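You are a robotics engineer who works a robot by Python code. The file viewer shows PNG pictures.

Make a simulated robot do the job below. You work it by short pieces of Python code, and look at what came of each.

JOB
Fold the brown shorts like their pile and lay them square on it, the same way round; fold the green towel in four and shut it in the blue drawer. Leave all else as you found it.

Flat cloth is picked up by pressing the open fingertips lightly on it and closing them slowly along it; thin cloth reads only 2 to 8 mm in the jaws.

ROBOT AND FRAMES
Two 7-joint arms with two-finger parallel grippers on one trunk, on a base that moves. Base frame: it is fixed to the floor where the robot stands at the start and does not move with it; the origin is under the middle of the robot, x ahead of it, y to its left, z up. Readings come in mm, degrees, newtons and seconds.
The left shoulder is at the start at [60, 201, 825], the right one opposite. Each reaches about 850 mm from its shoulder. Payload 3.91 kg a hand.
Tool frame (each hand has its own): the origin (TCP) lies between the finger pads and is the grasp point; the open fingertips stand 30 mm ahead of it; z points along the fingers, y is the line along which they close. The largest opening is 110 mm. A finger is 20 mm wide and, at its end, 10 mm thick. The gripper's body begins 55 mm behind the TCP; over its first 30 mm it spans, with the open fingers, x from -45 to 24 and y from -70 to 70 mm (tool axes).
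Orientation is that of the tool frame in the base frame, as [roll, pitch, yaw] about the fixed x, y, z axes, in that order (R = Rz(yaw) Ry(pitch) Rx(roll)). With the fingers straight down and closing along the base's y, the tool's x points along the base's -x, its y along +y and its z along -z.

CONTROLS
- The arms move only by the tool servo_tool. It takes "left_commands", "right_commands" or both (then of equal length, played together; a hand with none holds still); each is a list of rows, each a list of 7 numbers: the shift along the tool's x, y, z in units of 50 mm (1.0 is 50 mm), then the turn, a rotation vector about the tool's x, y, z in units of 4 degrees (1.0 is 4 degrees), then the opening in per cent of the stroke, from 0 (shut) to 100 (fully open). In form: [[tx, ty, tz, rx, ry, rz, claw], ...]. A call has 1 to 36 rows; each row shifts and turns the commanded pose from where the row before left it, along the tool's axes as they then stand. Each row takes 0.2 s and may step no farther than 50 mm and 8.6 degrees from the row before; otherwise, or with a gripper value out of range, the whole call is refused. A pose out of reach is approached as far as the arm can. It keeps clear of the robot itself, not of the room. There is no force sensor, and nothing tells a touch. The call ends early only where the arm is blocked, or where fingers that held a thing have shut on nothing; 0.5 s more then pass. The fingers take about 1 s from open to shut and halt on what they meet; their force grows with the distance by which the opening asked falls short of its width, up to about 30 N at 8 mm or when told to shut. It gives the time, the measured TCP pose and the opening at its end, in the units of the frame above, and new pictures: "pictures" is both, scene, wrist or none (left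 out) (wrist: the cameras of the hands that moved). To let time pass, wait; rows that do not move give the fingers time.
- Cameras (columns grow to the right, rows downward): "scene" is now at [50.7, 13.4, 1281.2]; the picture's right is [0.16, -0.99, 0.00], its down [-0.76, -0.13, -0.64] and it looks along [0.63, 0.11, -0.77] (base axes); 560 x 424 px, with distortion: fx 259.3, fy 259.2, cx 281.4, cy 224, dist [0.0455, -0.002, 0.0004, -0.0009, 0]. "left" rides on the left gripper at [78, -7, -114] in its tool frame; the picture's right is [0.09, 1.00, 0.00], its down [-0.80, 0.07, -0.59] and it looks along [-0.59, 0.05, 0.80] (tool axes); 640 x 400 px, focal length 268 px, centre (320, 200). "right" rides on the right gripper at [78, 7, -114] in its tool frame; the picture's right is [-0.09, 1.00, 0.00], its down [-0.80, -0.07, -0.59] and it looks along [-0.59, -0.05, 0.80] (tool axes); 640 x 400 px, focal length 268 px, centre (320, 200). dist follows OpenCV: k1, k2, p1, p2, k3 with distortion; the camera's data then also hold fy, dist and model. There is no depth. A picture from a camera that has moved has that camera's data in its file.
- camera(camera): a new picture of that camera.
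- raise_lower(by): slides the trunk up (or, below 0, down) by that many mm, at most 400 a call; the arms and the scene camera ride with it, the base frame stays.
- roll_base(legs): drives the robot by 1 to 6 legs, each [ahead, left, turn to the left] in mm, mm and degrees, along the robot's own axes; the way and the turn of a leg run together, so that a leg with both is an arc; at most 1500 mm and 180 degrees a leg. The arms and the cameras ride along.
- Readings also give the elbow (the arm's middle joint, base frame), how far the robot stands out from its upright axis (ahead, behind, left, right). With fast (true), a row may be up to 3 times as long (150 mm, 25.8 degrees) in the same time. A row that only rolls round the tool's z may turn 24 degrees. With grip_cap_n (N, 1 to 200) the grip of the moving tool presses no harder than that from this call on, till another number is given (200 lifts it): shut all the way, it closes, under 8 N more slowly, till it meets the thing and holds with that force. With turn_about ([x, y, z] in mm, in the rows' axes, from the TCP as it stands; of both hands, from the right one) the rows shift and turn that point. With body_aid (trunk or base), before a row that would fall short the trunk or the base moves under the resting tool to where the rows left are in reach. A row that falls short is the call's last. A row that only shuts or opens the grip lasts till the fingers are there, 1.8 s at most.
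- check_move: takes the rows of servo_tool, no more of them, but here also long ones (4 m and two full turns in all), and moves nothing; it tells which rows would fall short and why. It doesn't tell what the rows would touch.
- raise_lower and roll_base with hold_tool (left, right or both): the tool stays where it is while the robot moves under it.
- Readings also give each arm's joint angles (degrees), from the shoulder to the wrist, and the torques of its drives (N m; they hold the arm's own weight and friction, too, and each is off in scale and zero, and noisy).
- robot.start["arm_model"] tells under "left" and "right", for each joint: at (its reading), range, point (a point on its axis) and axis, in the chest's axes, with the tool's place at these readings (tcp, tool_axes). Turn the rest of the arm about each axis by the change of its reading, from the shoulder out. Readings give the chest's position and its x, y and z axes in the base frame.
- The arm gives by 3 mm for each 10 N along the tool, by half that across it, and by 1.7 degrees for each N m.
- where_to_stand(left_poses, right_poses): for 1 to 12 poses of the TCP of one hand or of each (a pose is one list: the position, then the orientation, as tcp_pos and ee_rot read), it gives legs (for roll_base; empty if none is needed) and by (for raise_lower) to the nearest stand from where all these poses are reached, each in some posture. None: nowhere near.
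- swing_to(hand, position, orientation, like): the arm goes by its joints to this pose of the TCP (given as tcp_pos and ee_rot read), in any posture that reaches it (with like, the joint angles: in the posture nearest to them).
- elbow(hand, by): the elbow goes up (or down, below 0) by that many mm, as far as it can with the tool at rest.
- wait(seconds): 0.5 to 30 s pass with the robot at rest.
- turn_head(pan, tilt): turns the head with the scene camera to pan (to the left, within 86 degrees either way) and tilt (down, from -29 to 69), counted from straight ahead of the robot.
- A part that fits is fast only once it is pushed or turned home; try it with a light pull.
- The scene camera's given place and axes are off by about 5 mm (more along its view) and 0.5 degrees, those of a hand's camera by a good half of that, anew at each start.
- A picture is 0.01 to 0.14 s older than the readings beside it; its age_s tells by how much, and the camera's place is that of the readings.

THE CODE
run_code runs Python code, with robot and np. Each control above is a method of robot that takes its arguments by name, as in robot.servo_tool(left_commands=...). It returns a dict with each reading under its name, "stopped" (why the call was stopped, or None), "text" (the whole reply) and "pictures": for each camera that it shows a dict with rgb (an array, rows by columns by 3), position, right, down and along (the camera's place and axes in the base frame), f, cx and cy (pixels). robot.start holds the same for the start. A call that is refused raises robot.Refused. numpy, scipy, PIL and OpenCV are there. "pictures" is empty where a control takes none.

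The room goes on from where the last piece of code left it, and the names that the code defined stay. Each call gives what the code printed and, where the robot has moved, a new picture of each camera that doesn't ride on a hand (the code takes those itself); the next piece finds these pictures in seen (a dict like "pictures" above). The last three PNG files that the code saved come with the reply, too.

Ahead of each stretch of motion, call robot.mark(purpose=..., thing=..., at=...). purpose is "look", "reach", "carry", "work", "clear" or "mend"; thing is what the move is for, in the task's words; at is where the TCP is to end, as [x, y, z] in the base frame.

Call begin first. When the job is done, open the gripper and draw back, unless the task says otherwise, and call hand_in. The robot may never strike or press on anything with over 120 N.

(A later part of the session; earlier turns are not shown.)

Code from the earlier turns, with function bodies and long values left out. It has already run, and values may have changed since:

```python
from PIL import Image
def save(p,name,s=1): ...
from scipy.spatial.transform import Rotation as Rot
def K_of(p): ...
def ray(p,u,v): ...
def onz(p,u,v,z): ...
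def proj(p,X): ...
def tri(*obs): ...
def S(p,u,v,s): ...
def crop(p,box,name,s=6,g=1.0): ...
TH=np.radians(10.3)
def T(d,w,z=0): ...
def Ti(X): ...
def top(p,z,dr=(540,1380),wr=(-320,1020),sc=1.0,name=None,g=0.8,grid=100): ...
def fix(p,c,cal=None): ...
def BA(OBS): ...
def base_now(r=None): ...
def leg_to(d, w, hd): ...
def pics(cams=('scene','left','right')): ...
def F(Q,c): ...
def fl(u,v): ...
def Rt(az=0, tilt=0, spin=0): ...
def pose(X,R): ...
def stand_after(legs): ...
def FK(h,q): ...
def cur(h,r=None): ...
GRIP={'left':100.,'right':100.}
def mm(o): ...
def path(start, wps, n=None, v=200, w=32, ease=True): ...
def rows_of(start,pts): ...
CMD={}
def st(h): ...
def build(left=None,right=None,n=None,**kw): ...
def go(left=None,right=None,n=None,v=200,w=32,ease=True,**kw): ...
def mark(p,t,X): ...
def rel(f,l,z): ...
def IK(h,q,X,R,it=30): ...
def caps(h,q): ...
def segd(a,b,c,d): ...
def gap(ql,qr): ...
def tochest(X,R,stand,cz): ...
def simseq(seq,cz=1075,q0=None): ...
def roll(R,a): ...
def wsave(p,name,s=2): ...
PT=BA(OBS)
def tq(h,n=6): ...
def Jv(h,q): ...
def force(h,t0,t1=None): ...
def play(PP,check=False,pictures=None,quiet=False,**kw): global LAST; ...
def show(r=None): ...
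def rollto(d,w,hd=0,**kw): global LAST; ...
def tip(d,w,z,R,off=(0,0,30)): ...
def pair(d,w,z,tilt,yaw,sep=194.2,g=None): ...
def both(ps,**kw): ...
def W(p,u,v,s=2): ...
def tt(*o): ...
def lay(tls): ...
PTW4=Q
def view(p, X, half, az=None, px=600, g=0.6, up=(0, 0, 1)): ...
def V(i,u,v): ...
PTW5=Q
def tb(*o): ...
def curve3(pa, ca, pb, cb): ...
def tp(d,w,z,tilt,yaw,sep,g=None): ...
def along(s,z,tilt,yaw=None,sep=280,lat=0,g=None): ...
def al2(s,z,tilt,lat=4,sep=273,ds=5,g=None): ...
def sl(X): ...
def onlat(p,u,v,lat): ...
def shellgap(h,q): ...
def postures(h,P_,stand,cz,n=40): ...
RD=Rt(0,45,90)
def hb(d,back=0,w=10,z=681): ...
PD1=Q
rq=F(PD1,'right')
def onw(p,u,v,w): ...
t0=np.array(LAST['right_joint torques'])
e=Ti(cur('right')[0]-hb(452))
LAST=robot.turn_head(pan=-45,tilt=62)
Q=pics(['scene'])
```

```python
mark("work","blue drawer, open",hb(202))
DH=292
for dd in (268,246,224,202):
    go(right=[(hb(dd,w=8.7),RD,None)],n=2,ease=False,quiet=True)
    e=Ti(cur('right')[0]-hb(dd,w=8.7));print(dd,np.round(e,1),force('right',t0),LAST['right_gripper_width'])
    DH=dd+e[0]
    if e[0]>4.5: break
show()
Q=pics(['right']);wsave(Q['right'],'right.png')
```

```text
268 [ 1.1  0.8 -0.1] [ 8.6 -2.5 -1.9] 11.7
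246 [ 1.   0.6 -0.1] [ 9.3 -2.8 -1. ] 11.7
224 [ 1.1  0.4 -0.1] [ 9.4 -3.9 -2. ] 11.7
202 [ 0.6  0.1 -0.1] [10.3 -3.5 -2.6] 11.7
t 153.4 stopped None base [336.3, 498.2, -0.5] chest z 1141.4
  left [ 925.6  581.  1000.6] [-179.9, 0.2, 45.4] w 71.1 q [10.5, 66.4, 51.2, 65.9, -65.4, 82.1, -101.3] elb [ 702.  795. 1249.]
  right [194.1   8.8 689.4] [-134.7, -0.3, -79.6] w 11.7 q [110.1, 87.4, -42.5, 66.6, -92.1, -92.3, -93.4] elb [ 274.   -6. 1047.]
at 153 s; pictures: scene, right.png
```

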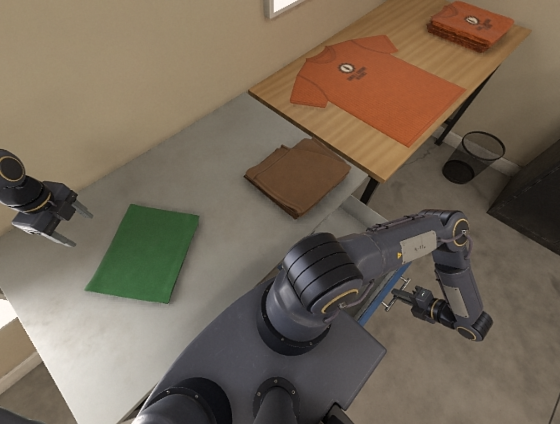

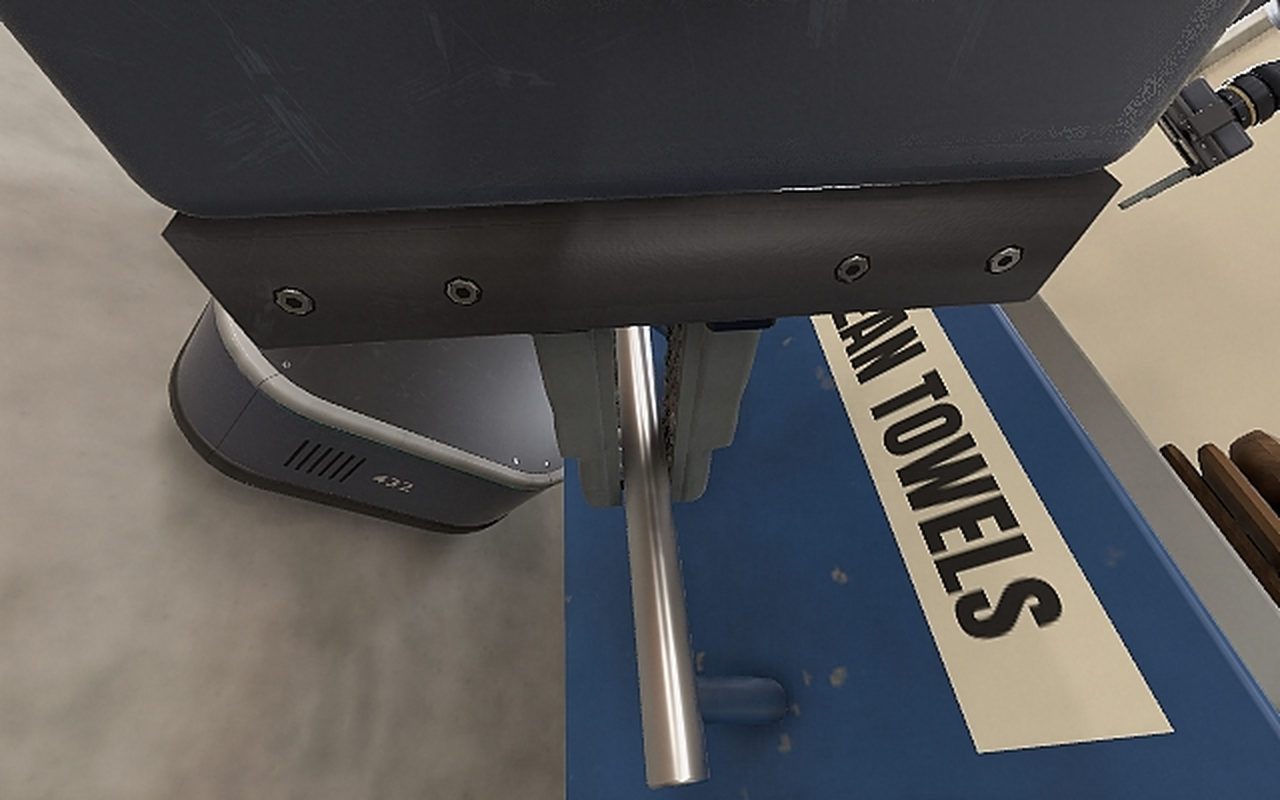

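```python
mark("work","blue drawer, open",hb(162))
for dd in (182,162):
    go(right=[(hb(dd,w=8.5),RD,None)],n=2,ease=False,quiet=True)
    e=Ti(cur('right')[0]-hb(dd,w=8.5));print(dd,np.round(e,1),force('right',t0),LAST['right_gripper_width'])
    DH=dd+e[0]
    if e[0]>4.5: break
print(DH);show()
Rw=[(hb(DH,70),RD,None),(T(170,0,880),Rt(0,25,80),None),(T(400,60,960),Rt(0,8,65),mm(70)),(T(660,300,960),Rt(0,0,45),None),(T(800,440,930),Rt(0,0,35.1),None)]
qq=simseq([('x',(336,498,-.5),None,Rw[i][:2]) for i in range(5)],cz=1141)
```

```text
182 [ 1.1  0.2 -0.1] [10.4 -3.1 -2.1] 11.7
162 [ 1.2 -0.  -0.1] [11.  -3.1 -2.1] 11.7
163.19363633501186
t 155.0 stopped None base [336.3, 498.2, -0.5] chest z 1141.4
  left [ 925.4  580.9 1000.6] [-179.9, 0.2, 45.4] w 71.1 q [10.5, 66.4, 51.2, 65.9, -65.4, 82.1, -101.3] elb [ 702.  795. 1249.]
  right [154.7   8.5 689.4] [-134.7, -0.3, -79.6] w 11.7 q [115.7, 89.9, -43.6, 57.7, -93.5, -94.6, -90.2] elb [ 245.   10. 1038.]
x gap 283 err [0, 0] [  10.   66.   51.   66.  -65.   82. -101.] [ 121.   87.  -47.   54.  -97. -100.  -88.] elb [363. 300. 109.] [-115. -480.  -80.]
x gap 283 err [0, 0] [  10.   66.   51.   66.  -65.   82. -101.] [  96.   59.  -63.   96. -102.  -89.  -86.] elb [363. 300. 109.] [  30. -533.   62.]
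x gap 283 err [0, 0] [  10.   66.   51.   66.  -65.   82. -101.] [  19.   45. -100.  137. -105.  -64.  -49.] elb [363. 300. 109.] [ 286. -358.  196.]
x gap 65 err [0, 0] [  10.   66.   51.   66.  -65.   82. -101.] [ -64.   87.  -93.  131. -102.  -72.   68.] elb [363. 300. 109.] [207.  76. 122.]
x gap 27 err [0, 0] [  10.   66.   51.   66.  -65.   82. -101.] [ -65.   96.  -86.   97. -101.  -76.  115.] elb [363. 300. 109.] [202.  97.  69.]
at 155 s; pictures: scene
```

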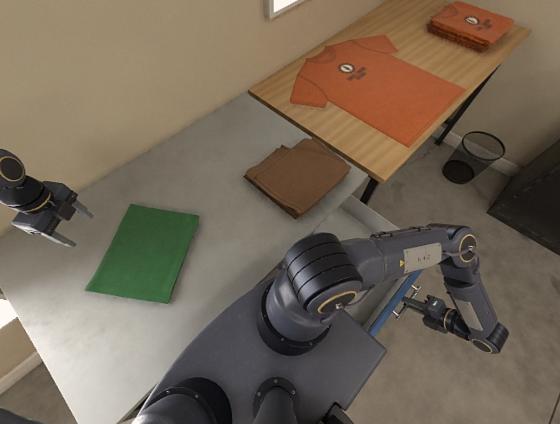

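```python
Rw=[(hb(DH,70,w=8.5),RD,None),(T(150,0,860),Rt(0,42,90),None),(T(400,-20,1000),Rt(0,30,90),mm(70))]
qq=simseq([('x',(336,498,-.5),None,Rw[i][:2]) for i in range(3)],cz=1141)
RH=Rt(0,0,35.1);XH=T(795,435,990)
def fromchest(x,stand,cz): return Ti(Rot.from_euler('z',stand[2]+np.degrees(TH),degrees=True).apply(x)+T(stand[0],stand[1],cz))
for seed in ([-15,50,30,85,-40,65,20],[0,55,45,85,-50,75,10]):
    q1,e=IK('right',seed,*tochest(XH,RH,(336,498,-.5),1141),it=60);print(np.round(q1),e)
    for u in np.linspace(0,1,9):
        q=qq['right']+(q1-qq['right'])*u;x,R,p=FK('right',q)
        print(np.round(fromchest(x,(336,498,-.5),1141)),'wrist',np.round(fromchest(p[5],(336,498,-.5),1141)),round(shellgap('right',q)),round(gap(qq['left'],q)))
```

```text
x gap 283 err [0, 0] [  10.   66.   51.   66.  -65.   82. -101.] [ 121.   87.  -47.   54.  -97. -100.  -88.] elb [363. 300. 109.] [-115. -480.  -80.]
x gap 283 err [0, 0] [  10.   66.   51.   66.  -65.   82. -101.] [ 109.   67.  -54.   80. -103. -103.  -95.] elb [363. 300. 109.] [ -46. -522.   21.]
x gap 283 err [0, 0] [  10.   66.   51.   66.  -65.   82. -101.] [  43.   31.  -83.  119. -112.  -79.  -70.] elb [363. 300. 109.] [ 186. -413.  231.]
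[ -3.  46.  25.  97. -45.  57.  18.] 0.006455740857710746
[ 400.  -20. 1000.] wrist [ 298.  -20. 1178.] 122 283
[476. -58. 954.] wrist [ 384.  -49. 1137.] 122 283
[571. -69. 921.] wrist [ 483.  -48. 1105.] 122 283
[670. -47. 901.] wrist [ 583.  -16. 1084.] 122 283
[759.  10. 895.] wrist [ 674.   45. 1078.] 122 283
[824.  98. 900.] wrist [ 746.  129. 1087.] 122 283
[854. 208. 916.] wrist [ 792.  229. 1110.] 122 260
[844. 326. 946.] wrist [ 809.  335. 1147.] 122 163
[795. 435. 990.] wrist [ 795.  435. 1195.] 122 87
[  6.  51.  39.  97. -55.  64.  24.] 0.0009718568305021866
[ 400.  -20. 1000.] wrist [ 298.  -20. 1178.] 122 283
[474. -51. 945.] wrist [ 386.  -49. 1130.] 122 283
[567. -57. 903.] wrist [ 486.  -46. 1091.] 122 283
[665. -29. 877.] wrist [ 587.  -10. 1066.] 122 283
[752.  32. 867.] wrist [ 677.   56. 1056.] 122 283
[816. 122. 873.] wrist [ 748.  143. 1065.] 122 283
[846. 228. 895.] wrist [ 792.  243. 1093.] 122 247
[838. 338. 934.] wrist [ 808.  344. 1137.] 122 156
[795. 435. 990.] wrist [ 795.  435. 1195.] 122 87
at 155 s; pictures: none, as the robot has not moved
```

```python
mark("clear","blue drawer, handle",T(400,-30,1060))
go(right=[(hb(DH,0,w=8.5),RD,mm(36))],n=2,ease=False,quiet=True)
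Rw=[(hb(DH,65,w=8.5),RD,None),(T(150,-5,870),Rt(0,40,90),None),(T(370,-50,1060),Rt(0,15,90),mm(70))]
go(right=Rw,check=True)
go(right=Rw)
Q=pics();PD3=Q;wsave(Q['right'],'right.png');save(Q['scene'],'a.png',2)
```

```text
every row is in reach
right err [-1.4  1.5 -0.4] 0.2
t 160.3 stopped None base [336.2, 498.2, -0.5] chest z 1141.8
  left [ 925.4  581.1 1000.6] [-179.9, 0.2, 45.4] w 71.1 q [10.6, 66.3, 51.2, 66.2, -65.4, 82.0, -101.1] elb [ 701.  797. 1250.]
  right [ 368.6  -48.5 1059.6] [-165.1, 0.1, -79.9] w 70.6 q [31.5, 39.0, -105.7, 110.6, -117.7, -85.9, -61.6] elb [ 573.  100. 1351.]
at 160 s; pictures: scene, right.png, a.png
```

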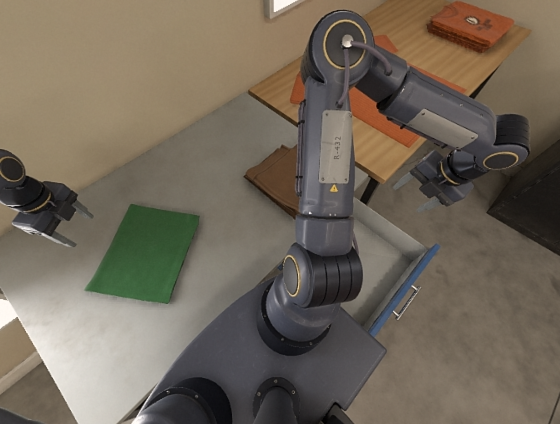

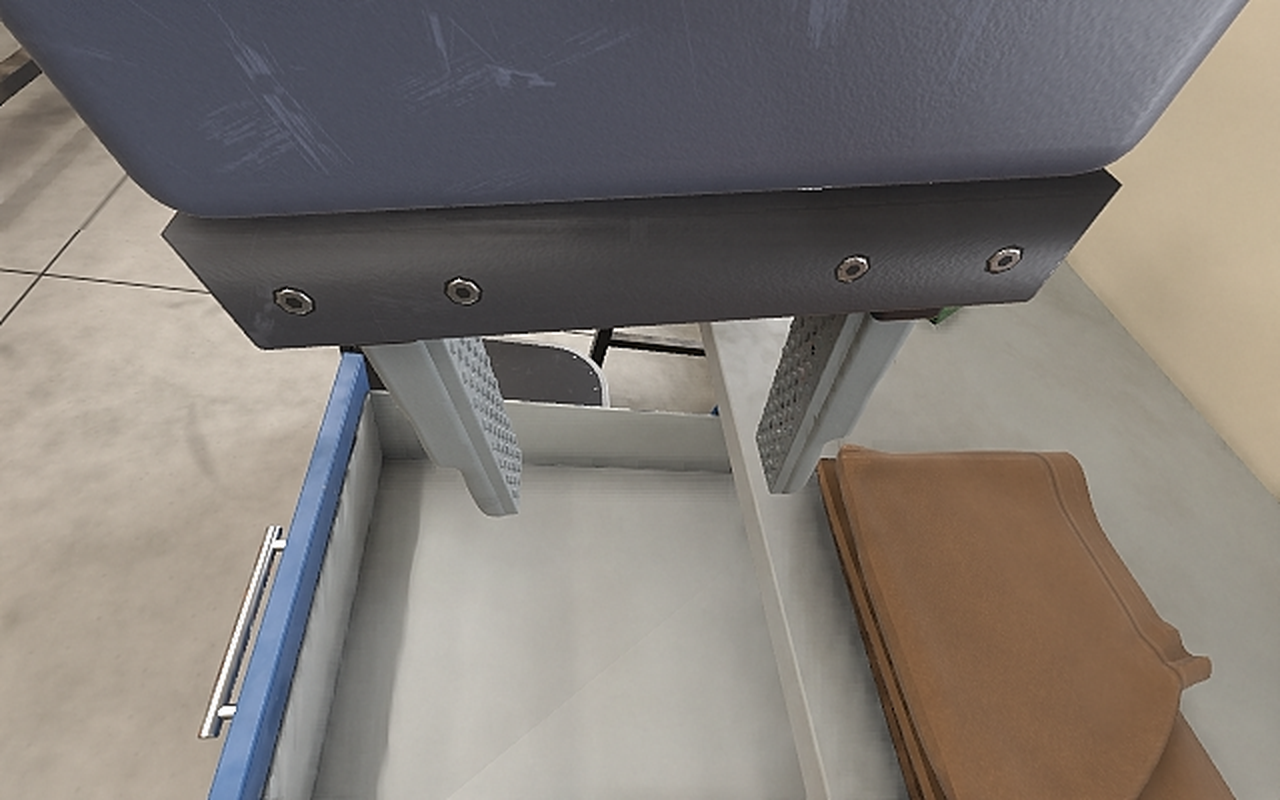

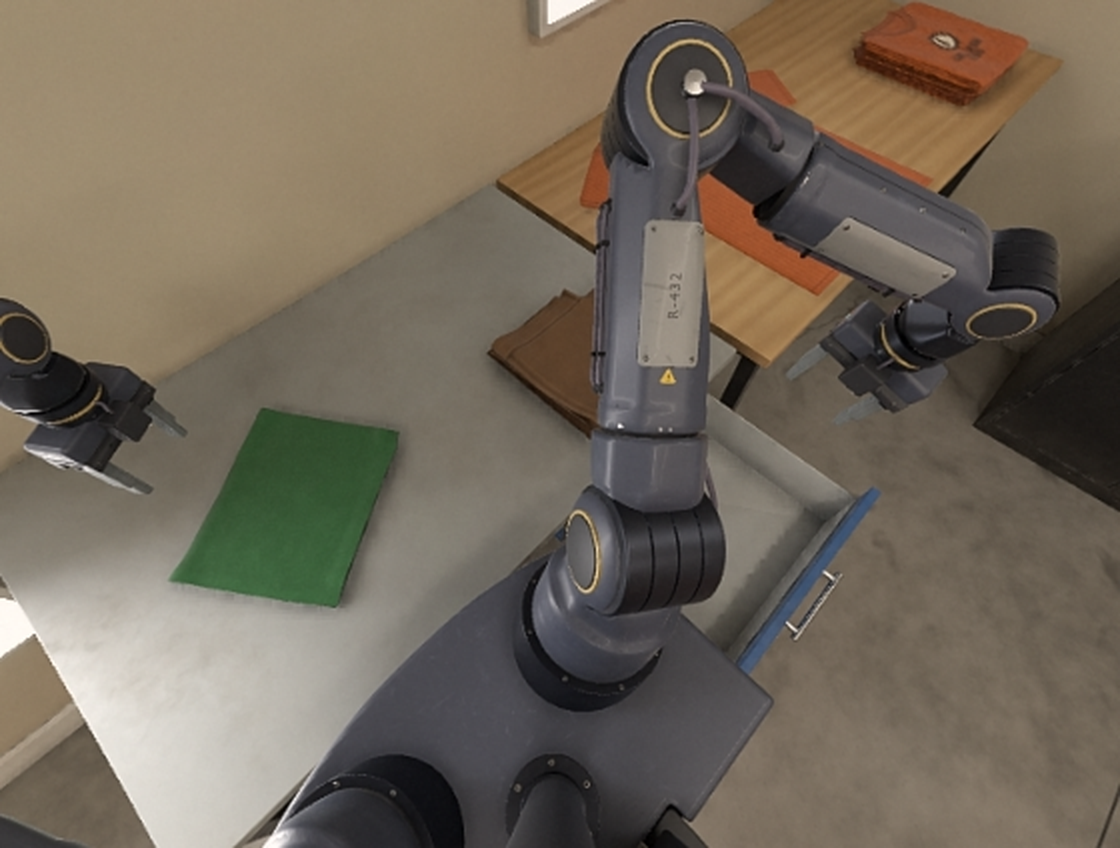

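```python
rq,sq=F(PD3,'right'),F(PD3,'scene')
def ond(o_r,d):
    o,r=o_r;o=Ti(o);r=Ti(r);return np.round(o+r*(d-o[0])/r[0],1)
print('handle',tt(W(rq,275,527),S(sq,790,640,2)),tt(W(rq,208,738),S(sq,840,573,2)))
for nm,(u,v) in dict(lefttop=(372,391),leftfloor=(383,461),paneltopL=(343,352),paneltopLin=(363,353)).items():
    print(nm,[ond(ray(*W(rq,u,v)),d).tolist() for d in (201,219,225)])
for nm,(u,v) in dict(rtop=(853,497),rfloor=(822,521),panelR=(878,489)).items():
    print(nm,[ond(ray(*S(sq,u,v,2)),d).tolist() for d in (201,219,225)])
print('floor line',[np.round(Ti(onz(*W(rq,315,799),z))).tolist() for z in (605,615,625)],[np.round(Ti(onz(*W(rq,383,461),z))).tolist() for z in (605,615,625)])
XH=T(785,432,1040)
q1,e=IK('right',[-15,50,30,85,-40,65,20],*tochest(XH,RH,(336,498,-.5),1141),it=60)
q0=np.array(LAST['right_joint angles'])
for u in np.linspace(0,1,9):
    q=q0+(q1-q0)*u;x,R,p=FK('right',q)
    print(np.round(fromchest(x,(336,498,-.5),1141)),'wrist',np.round(fromchest(p[5],(336,498,-.5),1141)),round(gap(LAST['left_joint angles'],q)))
```

```text
handle (array([163.4,  86.3, 676. ]), [0.5, 0.5]) (array([165.4, -66.5, 682.7]), [1.4, 1.4])
lefttop [[201.0, 262.7, 640.2], [219.0, 210.1, 711.8], [225.0, 192.6, 735.6]]
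leftfloor [[201.0, 250.6, 506.9], [219.0, 199.7, 596.7], [225.0, 182.7, 626.6]]
paneltopL [[201.0, 212.5, 762.8], [219.0, 166.8, 817.6], [225.0, 151.5, 835.9]]
paneltopLin [[201.0, 259.5, 708.0], [219.0, 207.4, 770.2], [225.0, 190.0, 791.0]]
rtop [[201.0, -311.0, 547.4], [219.0, -218.6, 673.5], [225.0, -187.8, 715.6]]
rfloor [[201.0, -308.0, 404.5], [219.0, -216.0, 548.0], [225.0, -185.3, 595.9]]
panelR [[201.0, -235.0, 713.5], [219.0, -151.9, 819.5], [225.0, -124.1, 854.8]]
floor line [[225.0, -103.0, 605.0], [227.0, -103.0, 615.0], [229.0, -104.0, 625.0]] [[221.0, 195.0, 605.0], [223.0, 189.0, 615.0], [225.0, 184.0, 625.0]]
[ 366.  -47. 1059.] wrist [ 313.  -47. 1257.] 283
[ 446. -100. 1000.] wrist [ 391.  -78. 1196.] 283
[ 554. -120.  957.] wrist [ 487.  -78. 1146.] 283
[667. -99. 931.] wrist [ 588.  -44. 1112.] 283
[766. -37. 921.] wrist [ 682.   23. 1098.] 283
[837.  61. 925.] wrist [ 755.  114. 1106.] 283
[867. 184. 945.] wrist [ 800.  222. 1135.] 267
[849. 316. 982.] wrist [ 810.  332. 1183.] 162
[ 785.  432. 1040.] wrist [ 785.  432. 1245.] 98
at 160 s; pictures: none, as the robot has not moved
```

```python
mark("reach","green towel, middle line",T(806,462,836))
LAST=robot.swing_to(hand='right',position=[float(v) for v in XH],orientation=[float(v) for v in RH.as_euler('xyz',degrees=True)],like=[float(v) for v in q1]);CMD.pop('right',None);show()
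LAST=robot.turn_head(pan=0,tilt=62)
Q=pics();PT8=Q
a=top(F(Q,'right'),806,dr=(640,1100),wr=(280,740),sc=1.5,grid=50);b=top(F(Q,'left'),806,dr=(640,1100),wr=(280,740),sc=1.5,grid=50)
Image.fromarray(np.hstack([b,a])).save('a.png')
```

```text
t 165.9 stopped None base [336.2, 498.2, -0.5] chest z 1141.7
  left [ 925.6  582.  1000.5] [-180.0, 0.2, 45.4] w 71.1 q [10.7, 66.2, 51.3, 66.5, -65.4, 82.0, -101.0] elb [ 701.  797. 1251.]
  right [ 784.9  431.7 1039.6] [179.9, -0.2, -134.8] w 70.6 q [-2.5, 40.1, 28.9, 98.3, -41.1, 62.9, 16.6] elb [ 610.  214. 1388.]
at 167 s; pictures: scene, a.png
```

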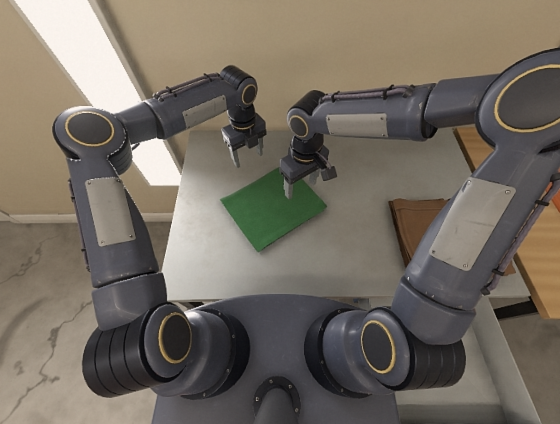

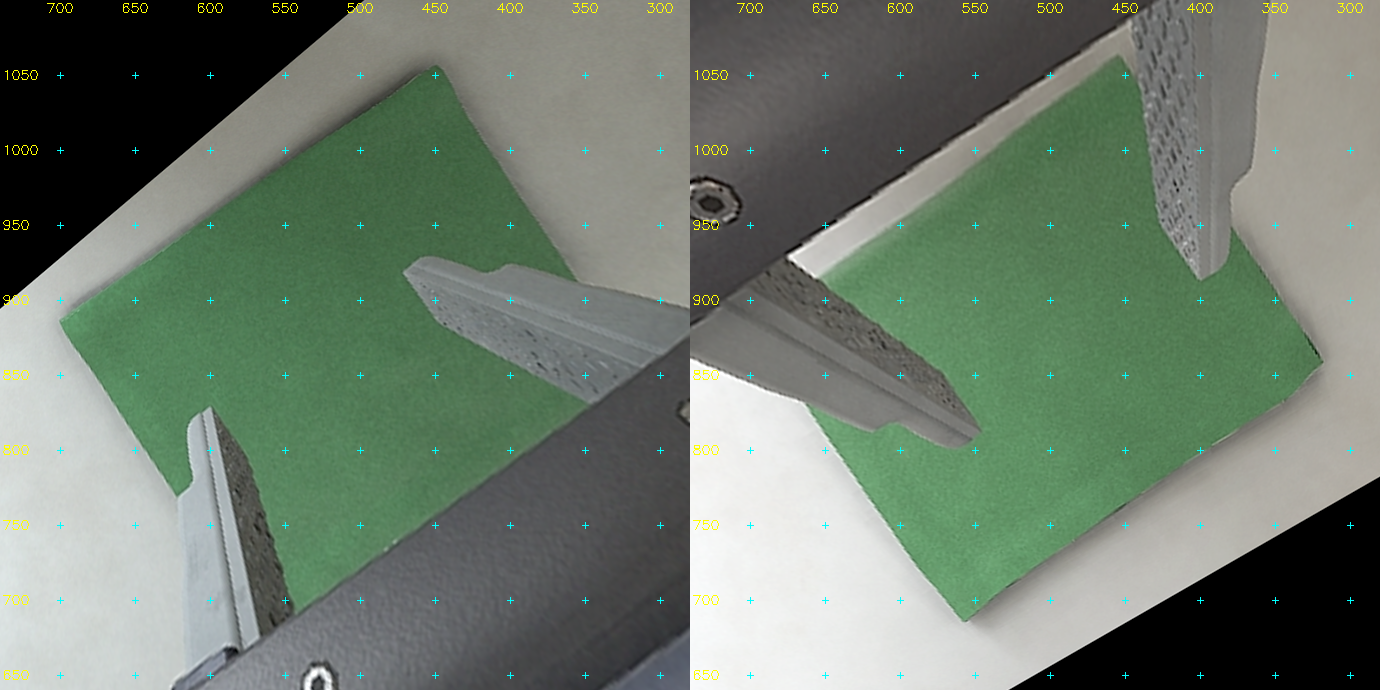

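```python
M0=np.array([772,437.5]);M1=np.array([972,574.5]);mc=(M0+M1)/2;RY=np.degrees(np.arctan2(*(M1-M0)[::-1]))-90;print(mc,RY)
SEP=160
def pr(d,w,z,tilt,yaw,g=None,sep=None): return pair(d,w,z,tilt,yaw,sep=SEP if sep is None else sep,g=g)
ps=[pr(*mc,900,0,RY,mm(64),sep=166),pr(*mc,858,0,RY),pr(*mc,831,0,RY)]
simseq([('x',(336,498,-.5),p[0][:2],p[1][:2]) for p in ps],cz=1141)
both(ps,v=130)
Q=pics();wsave(Q['right'],'a.png')
```

```text
[872. 506.] -55.58885661606128
x gap 53 err [0, 0] [   8.   79.   47.   59.  -71.   74. -101.] [ -5.  60.  20.  94. -52.  48.  24.] elb [386. 268.  47.] [ 348. -236.  171.]
x gap 47 err [0, 0] [   9.   83.   45.   59.  -73.   71. -101.] [ -5.  65.  17.  92. -55.  45.  26.] elb [390. 264.  24.] [ 363. -224.  144.]
x gap 47 err [0, 0] [   9.   86.   44.   57.  -74.   69. -101.] [ -5.  69.  16.  91. -57.  42.  27.] elb [391. 259.   8.] [ 372. -217.  127.]
left err [0.7 1.1 4.5] 0.4
right err [0.5 0.8 4.8] 0.5
t 170.2 stopped None base [336.2, 498.2, -0.5] chest z 1141.7
  left [938.7 552.3 835.5] [179.8, 0.2, 44.5] w 54.5 q [8.9, 84.5, 43.3, 57.7, -72.8, 68.5, -101.7] elb [ 729.  756. 1155.]
  right [806.5 461.6 835.8] [-179.8, -0.1, -134.8] w 64.4 q [-5.8, 67.8, 15.4, 91.0, -56.3, 42.2, 26.4] elb [ 704.  279. 1273.]
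at 170 s; pictures: scene, a.png
```

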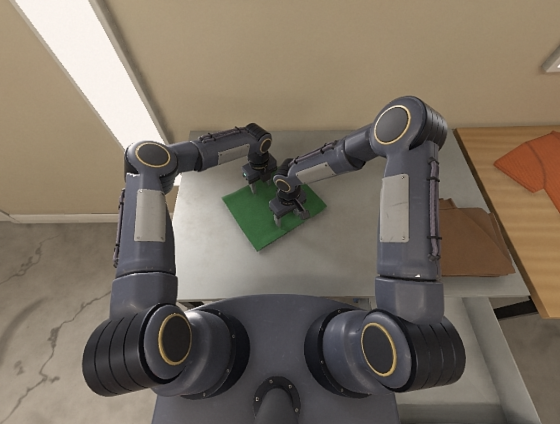

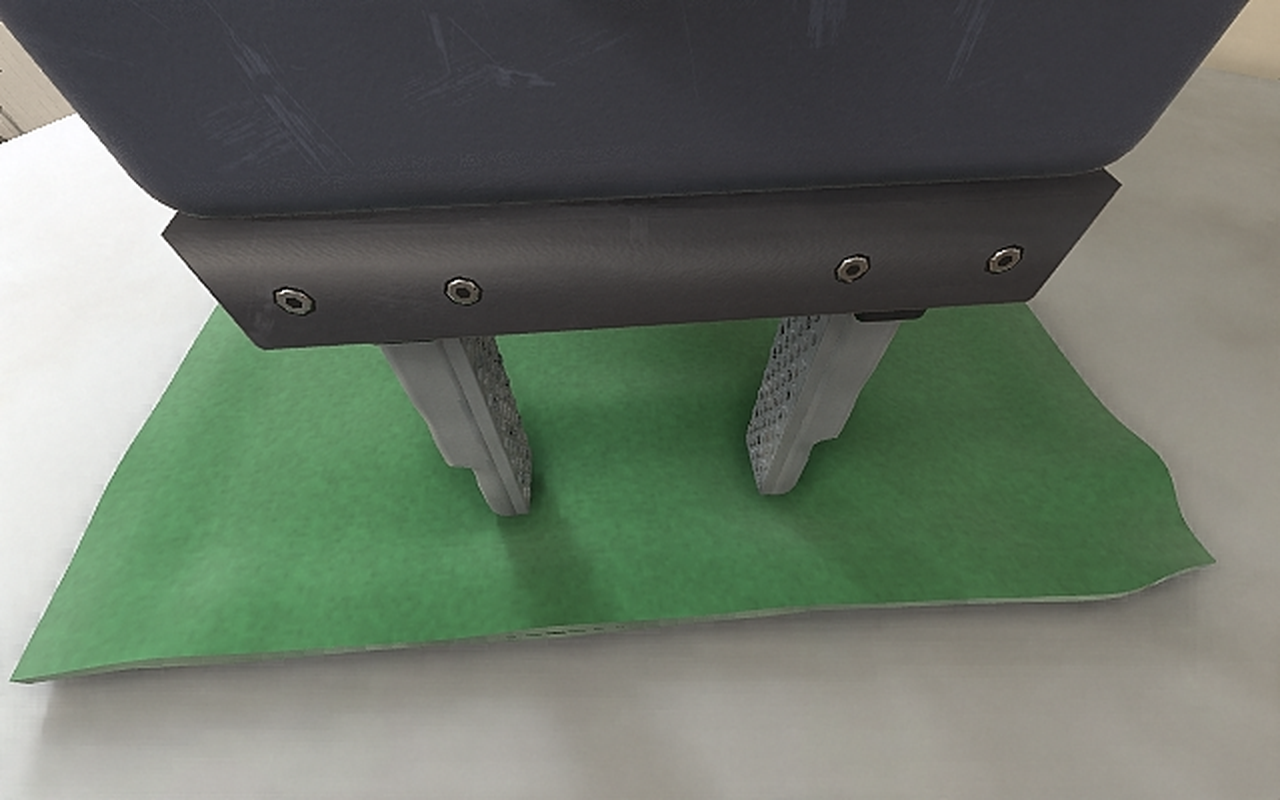

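```python
mark("work","green towel, second fold",T(806,461,900))
GRIP['left']=mm(54.5)
go(left=[(None,None,0)],right=[(None,None,0)],n=11,ease=False,quiet=True)
go(left=[(None,None,0)],right=[(None,None,0)],n=1)
both([pr(*mc,895,0,RY)],v=70)
Q=pics();wsave(Q['right'],'right.png');wsave(Q['left'],'left.png')
```

```text
left err [0.9 1.  5. ] 0.6
right err [1.7 1.6 5.4] 0.4
left err [0.9 1.  5. ] 0.6
right err [1.7 1.6 5.4] 0.4
t 176.5 stopped None base [336.2, 498.2, -0.5] chest z 1141.6
  left [938.9 552.2 836. ] [179.4, -0.1, 44.9] w 10.3 q [9.0, 84.1, 43.0, 58.4, -72.7, 67.8, -100.9] elb [ 728.  757. 1156.]
  right [807.7 462.4 836.4] [-179.9, 0.2, -135.0] w 9.2 q [-5.9, 67.6, 15.3, 91.1, -56.3, 41.9, 26.5] elb [ 703.  280. 1274.]
left err [-0.7  0.8 -0.6] 0.4
right err [0.7 0.5 0.3] 0.3
t 178.7 stopped None base [336.2, 498.2, -0.5] chest z 1141.4
  left [937.3 552.  894.4] [179.7, 0.0, 44.9] w 10.3 q [8.6, 78.2, 46.3, 61.6, -71.0, 73.2, -100.0] elb [ 724.  766. 1189.]
  right [806.7 461.3 895.3] [180.0, 0.0, -135.0] w 9.0 q [-5.5, 60.0, 19.8, 93.8, -52.6, 48.1, 24.6] elb [ 684.  262. 1310.]
at 179 s; pictures: scene, right.png, left.png
```

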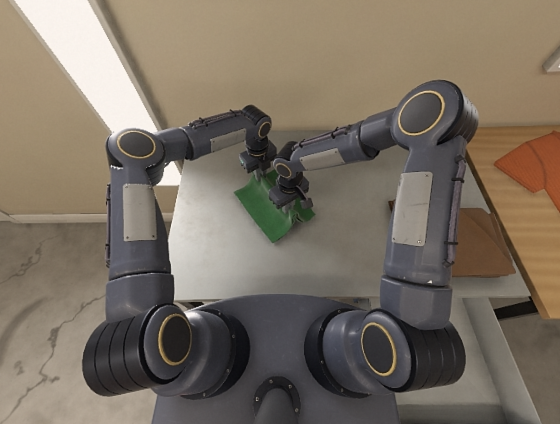

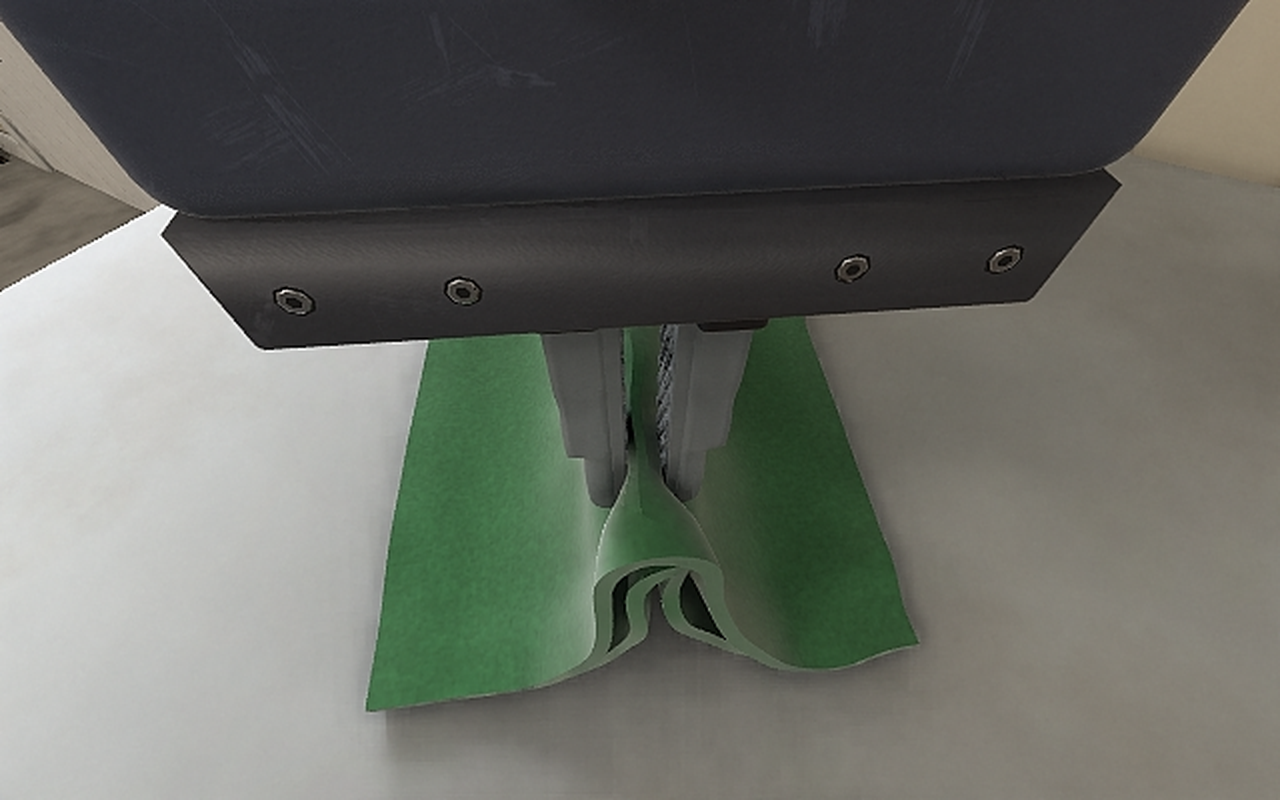

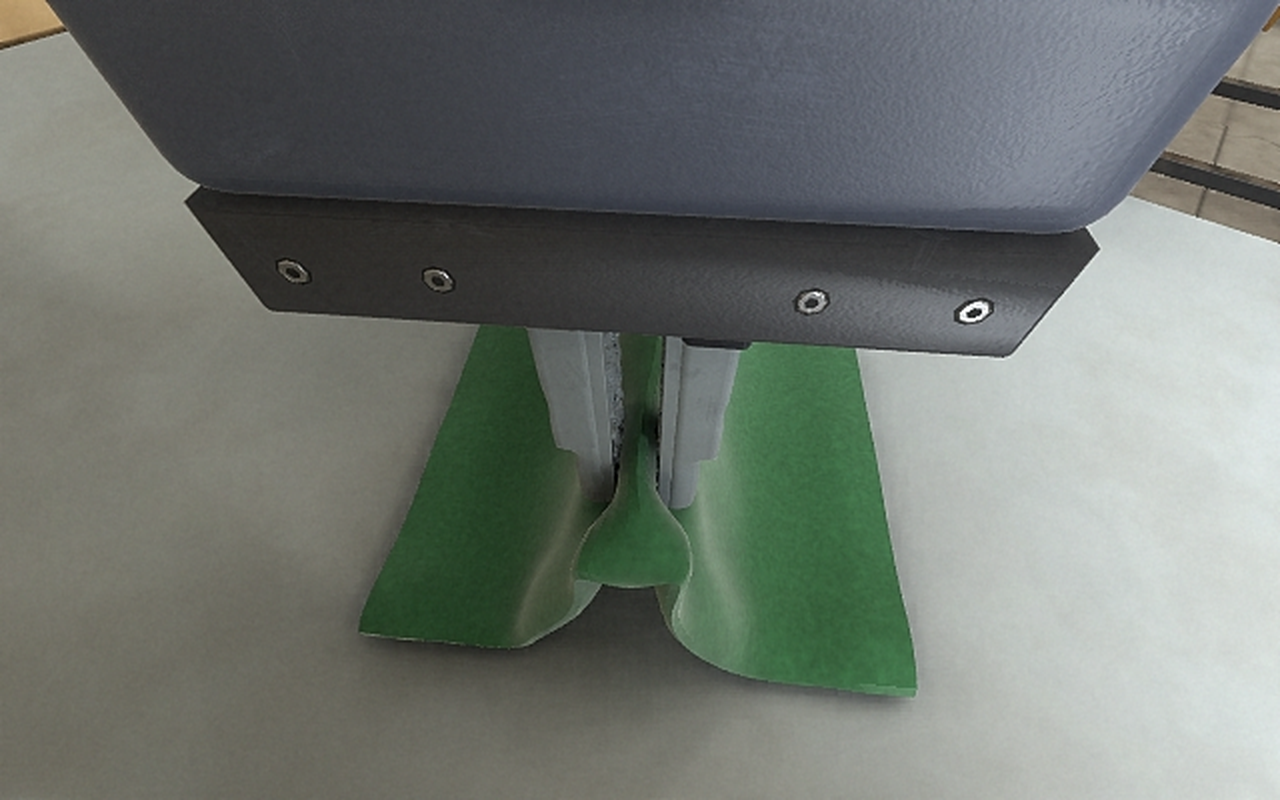

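```python
ims=[top(F(q,c),0,dr=(-1000,600),wr=(-700,900),sc=0.42,grid=200) for q,c in [(PD3,'scene'),(PD3,'right'),(PD1,'right'),(PTW5,'right'),(PTW5,'left'),(PT8,'left')]]
Image.fromarray(np.vstack([np.hstack(ims[:3]),np.hstack(ims[3:])])).save('a.png')
for d0 in (-215,-120):
  print(d0)
  ps=[pr(d0+520,10,1040,15,0),pr(490,10,900,28,0),pr(512,10,775,30,0),pr(440,10,710,22,0),pr(365,10,660,25,0)]
  qq=simseq([('c',(336,498,-.5),*[p[:2] for p in pr(336+520,498,1040,15,0)])]+[('x',(d0,10,0),p[0][:2],p[1][:2]) for p in ps],cz=1141);print([round(shellgap(h,qq[h])) for h in qq])
```

```text
-215
c gap 31 err [0, 0] [ 13.  48.  48.  96. -69.  64. -28.] [  3.  43.  33.  95. -59.  56. -33.] elb [303. 331. 194.] [ 290. -297.  228.]
x gap 50 err [0, 0] [ 12.  48.  48.  96. -69.  64. -28.] [  3.  43.  33.  96. -59.  56. -32.] elb [305. 329. 193.] [ 288. -299.  229.]
x gap 50 err [0, 0] [  7.  77.  37.  59. -87.  48. -38.] [  2.  74.  24.  59. -74.  42. -39.] elb [386. 265.  56.] [ 384. -241.   84.]
x gap 50 err [0, 0] [  7.  95.  34.  41. -91.  38. -41.] [  3.  93.  21.  41. -78.  34. -41.] elb [393. 227. -40.] [ 396. -210.  -20.]
x gap 50 err [0, 0] [ 10.  96.  30.  51. -93.  39. -33.] [  5.  94.  17.  51. -80.  32. -33.] elb [389. 244. -54.] [ 395. -219.  -30.]
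x gap 50 err [0, 0] [  12.   96.   20.   68. -120.   34.    1.] [   0.   94.    3.   68. -112.   22.   13.] elb [387. 253. -58.] [ 396. -194.  -22.]
[88, 99]
-120
c gap 31 err [0, 0] [ 13.  48.  48.  96. -69.  64. -28.] [  3.  43.  33.  95. -59.  56. -33.] elb [303. 331. 194.] [ 290. -297.  228.]
x gap 50 err [0, 0] [ 12.  48.  48.  96. -69.  64. -28.] [  3.  43.  33.  96. -59.  56. -32.] elb [305. 329. 193.] [ 288. -299.  229.]
x gap 50 err [0, 0] [ 10.  67.  33.  86. -98.  46. -14.] [  0.  63.  17.  86. -88.  35. -13.] elb [365. 297. 107.] [ 359. -255.  147.]
x gap 50 err [0, 0] [  10.   84.   26.   73. -113.   38.   -6.] [   1.   81.   11.   73. -104.   28.    0.] elb [389. 271.  14.] [ 392. -225.   51.]
x gap 50 err [0, 0] [  13.   89.   24.   79. -115.   39.   -1.] [   3.   85.    9.   79. -108.   28.    6.] elb [388. 275. -17.] [ 395. -225.   21.]
x gap 50 err [0, 0] [  18.   95.   22.   88. -141.   46.   21.] [   9.   92.   12.   88. -139.   39.   33.] elb [379. 288. -64.] [ 392. -245.  -30.]
[87, 97]
at 179 s; pictures: none, as the robot has not moved
```

View /workdir/runs/start0/a.png

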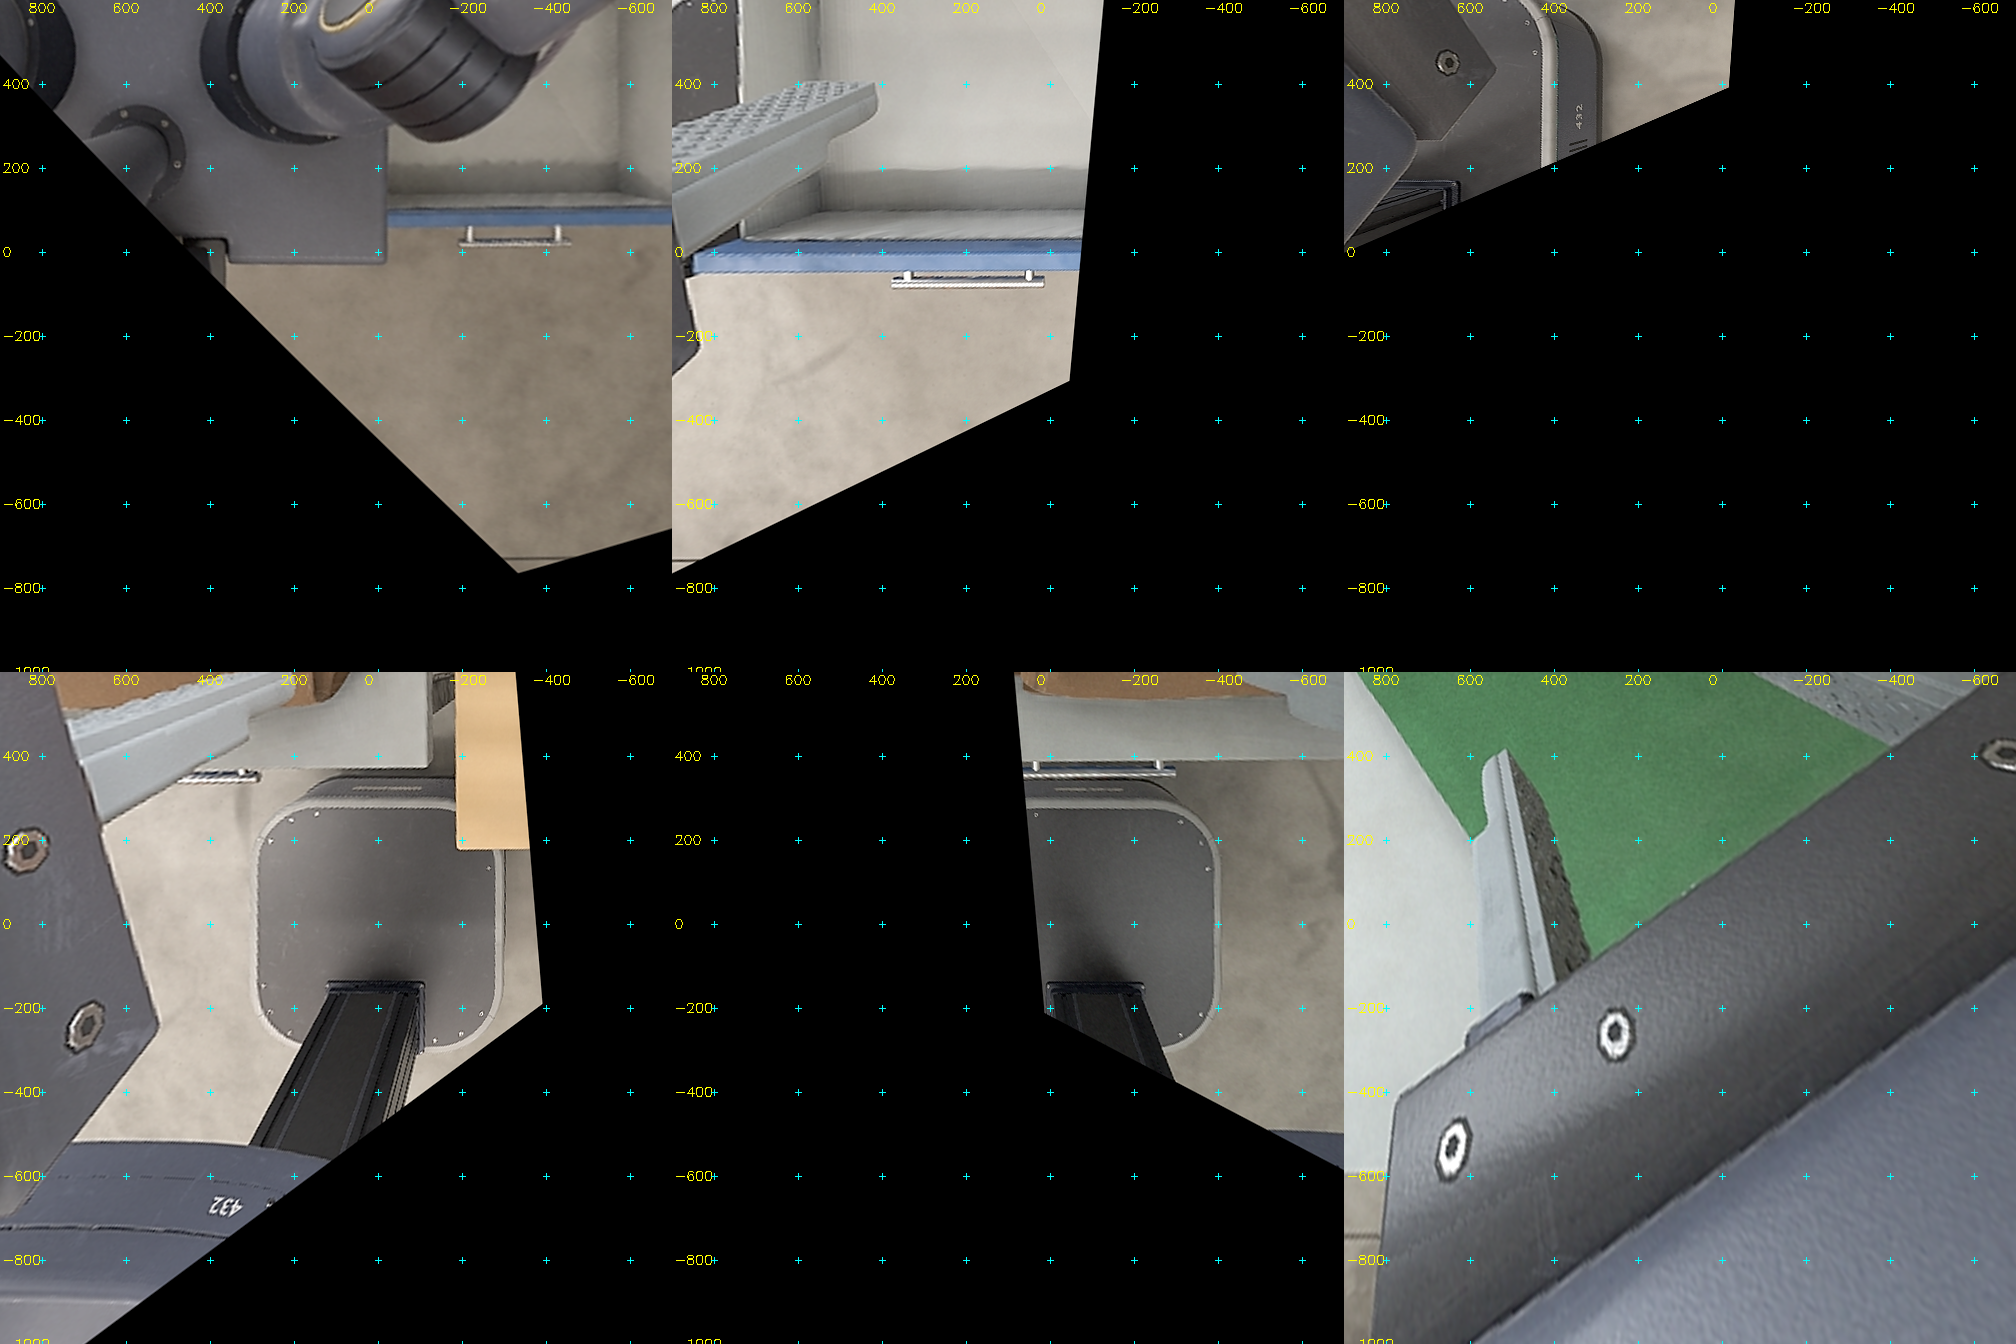

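```python
mark("carry","green towel",T(330,-70,1050))
ps=[pr(872,506,960,0,RY),pr(872,505,1010,3,RY+10),pr(870,503,1035,8,RY+25),pr(868,500,1048,13,RY+40),pr(866,498,1050,18,0)]
both(ps,check=True,v=130,w=30)
both(ps,v=130,w=30)
rollto(-195,10,0)
Q=pics();PL1=Q;wsave(Q['right'],'right.png');wsave(Q['left'],'left.png');save(Q['scene'],'a.png',2.5)
```

```text
every row is in reach
left err [ 0.6  1.3 -0.2] 0.2
right err [0.5 1.1 0.3] 0.0
t 182.1 stopped None base [336.2, 498.2, -0.5] chest z 1140.4
  left [ 866.6  579.3 1049.8] [162.0, 0.0, 100.1] w 9.9 q [12.0, 45.9, 46.8, 96.2, -69.8, 62.3, -27.7] elb [ 635.  825. 1344.]
  right [ 866.5  419.1 1050.3] [-162.0, 0.0, -79.7] w 8.7 q [2.3, 42.0, 33.4, 95.3, -61.2, 55.4, -31.3] elb [ 619.  200. 1373.]
t 186.3 stopped None base [-180.9, 9.4, 0.2] chest z 1140.5
  left [ 350.3   97.5 1049.7] [162.1, 0.0, 100.6] w 9.9 q [12.0, 45.9, 46.8, 96.2, -69.8, 62.3, -27.7] elb [ 116.  341. 1344.]
  right [ 351.5  -62.4 1050.3] [-161.7, 0.1, -78.8] w 8.7 q [2.4, 41.8, 33.4, 95.8, -61.5, 54.9, -31.1] elb [ 106. -285. 1374.]
at 186 s; pictures: scene, right.png, left.png, a.png
```

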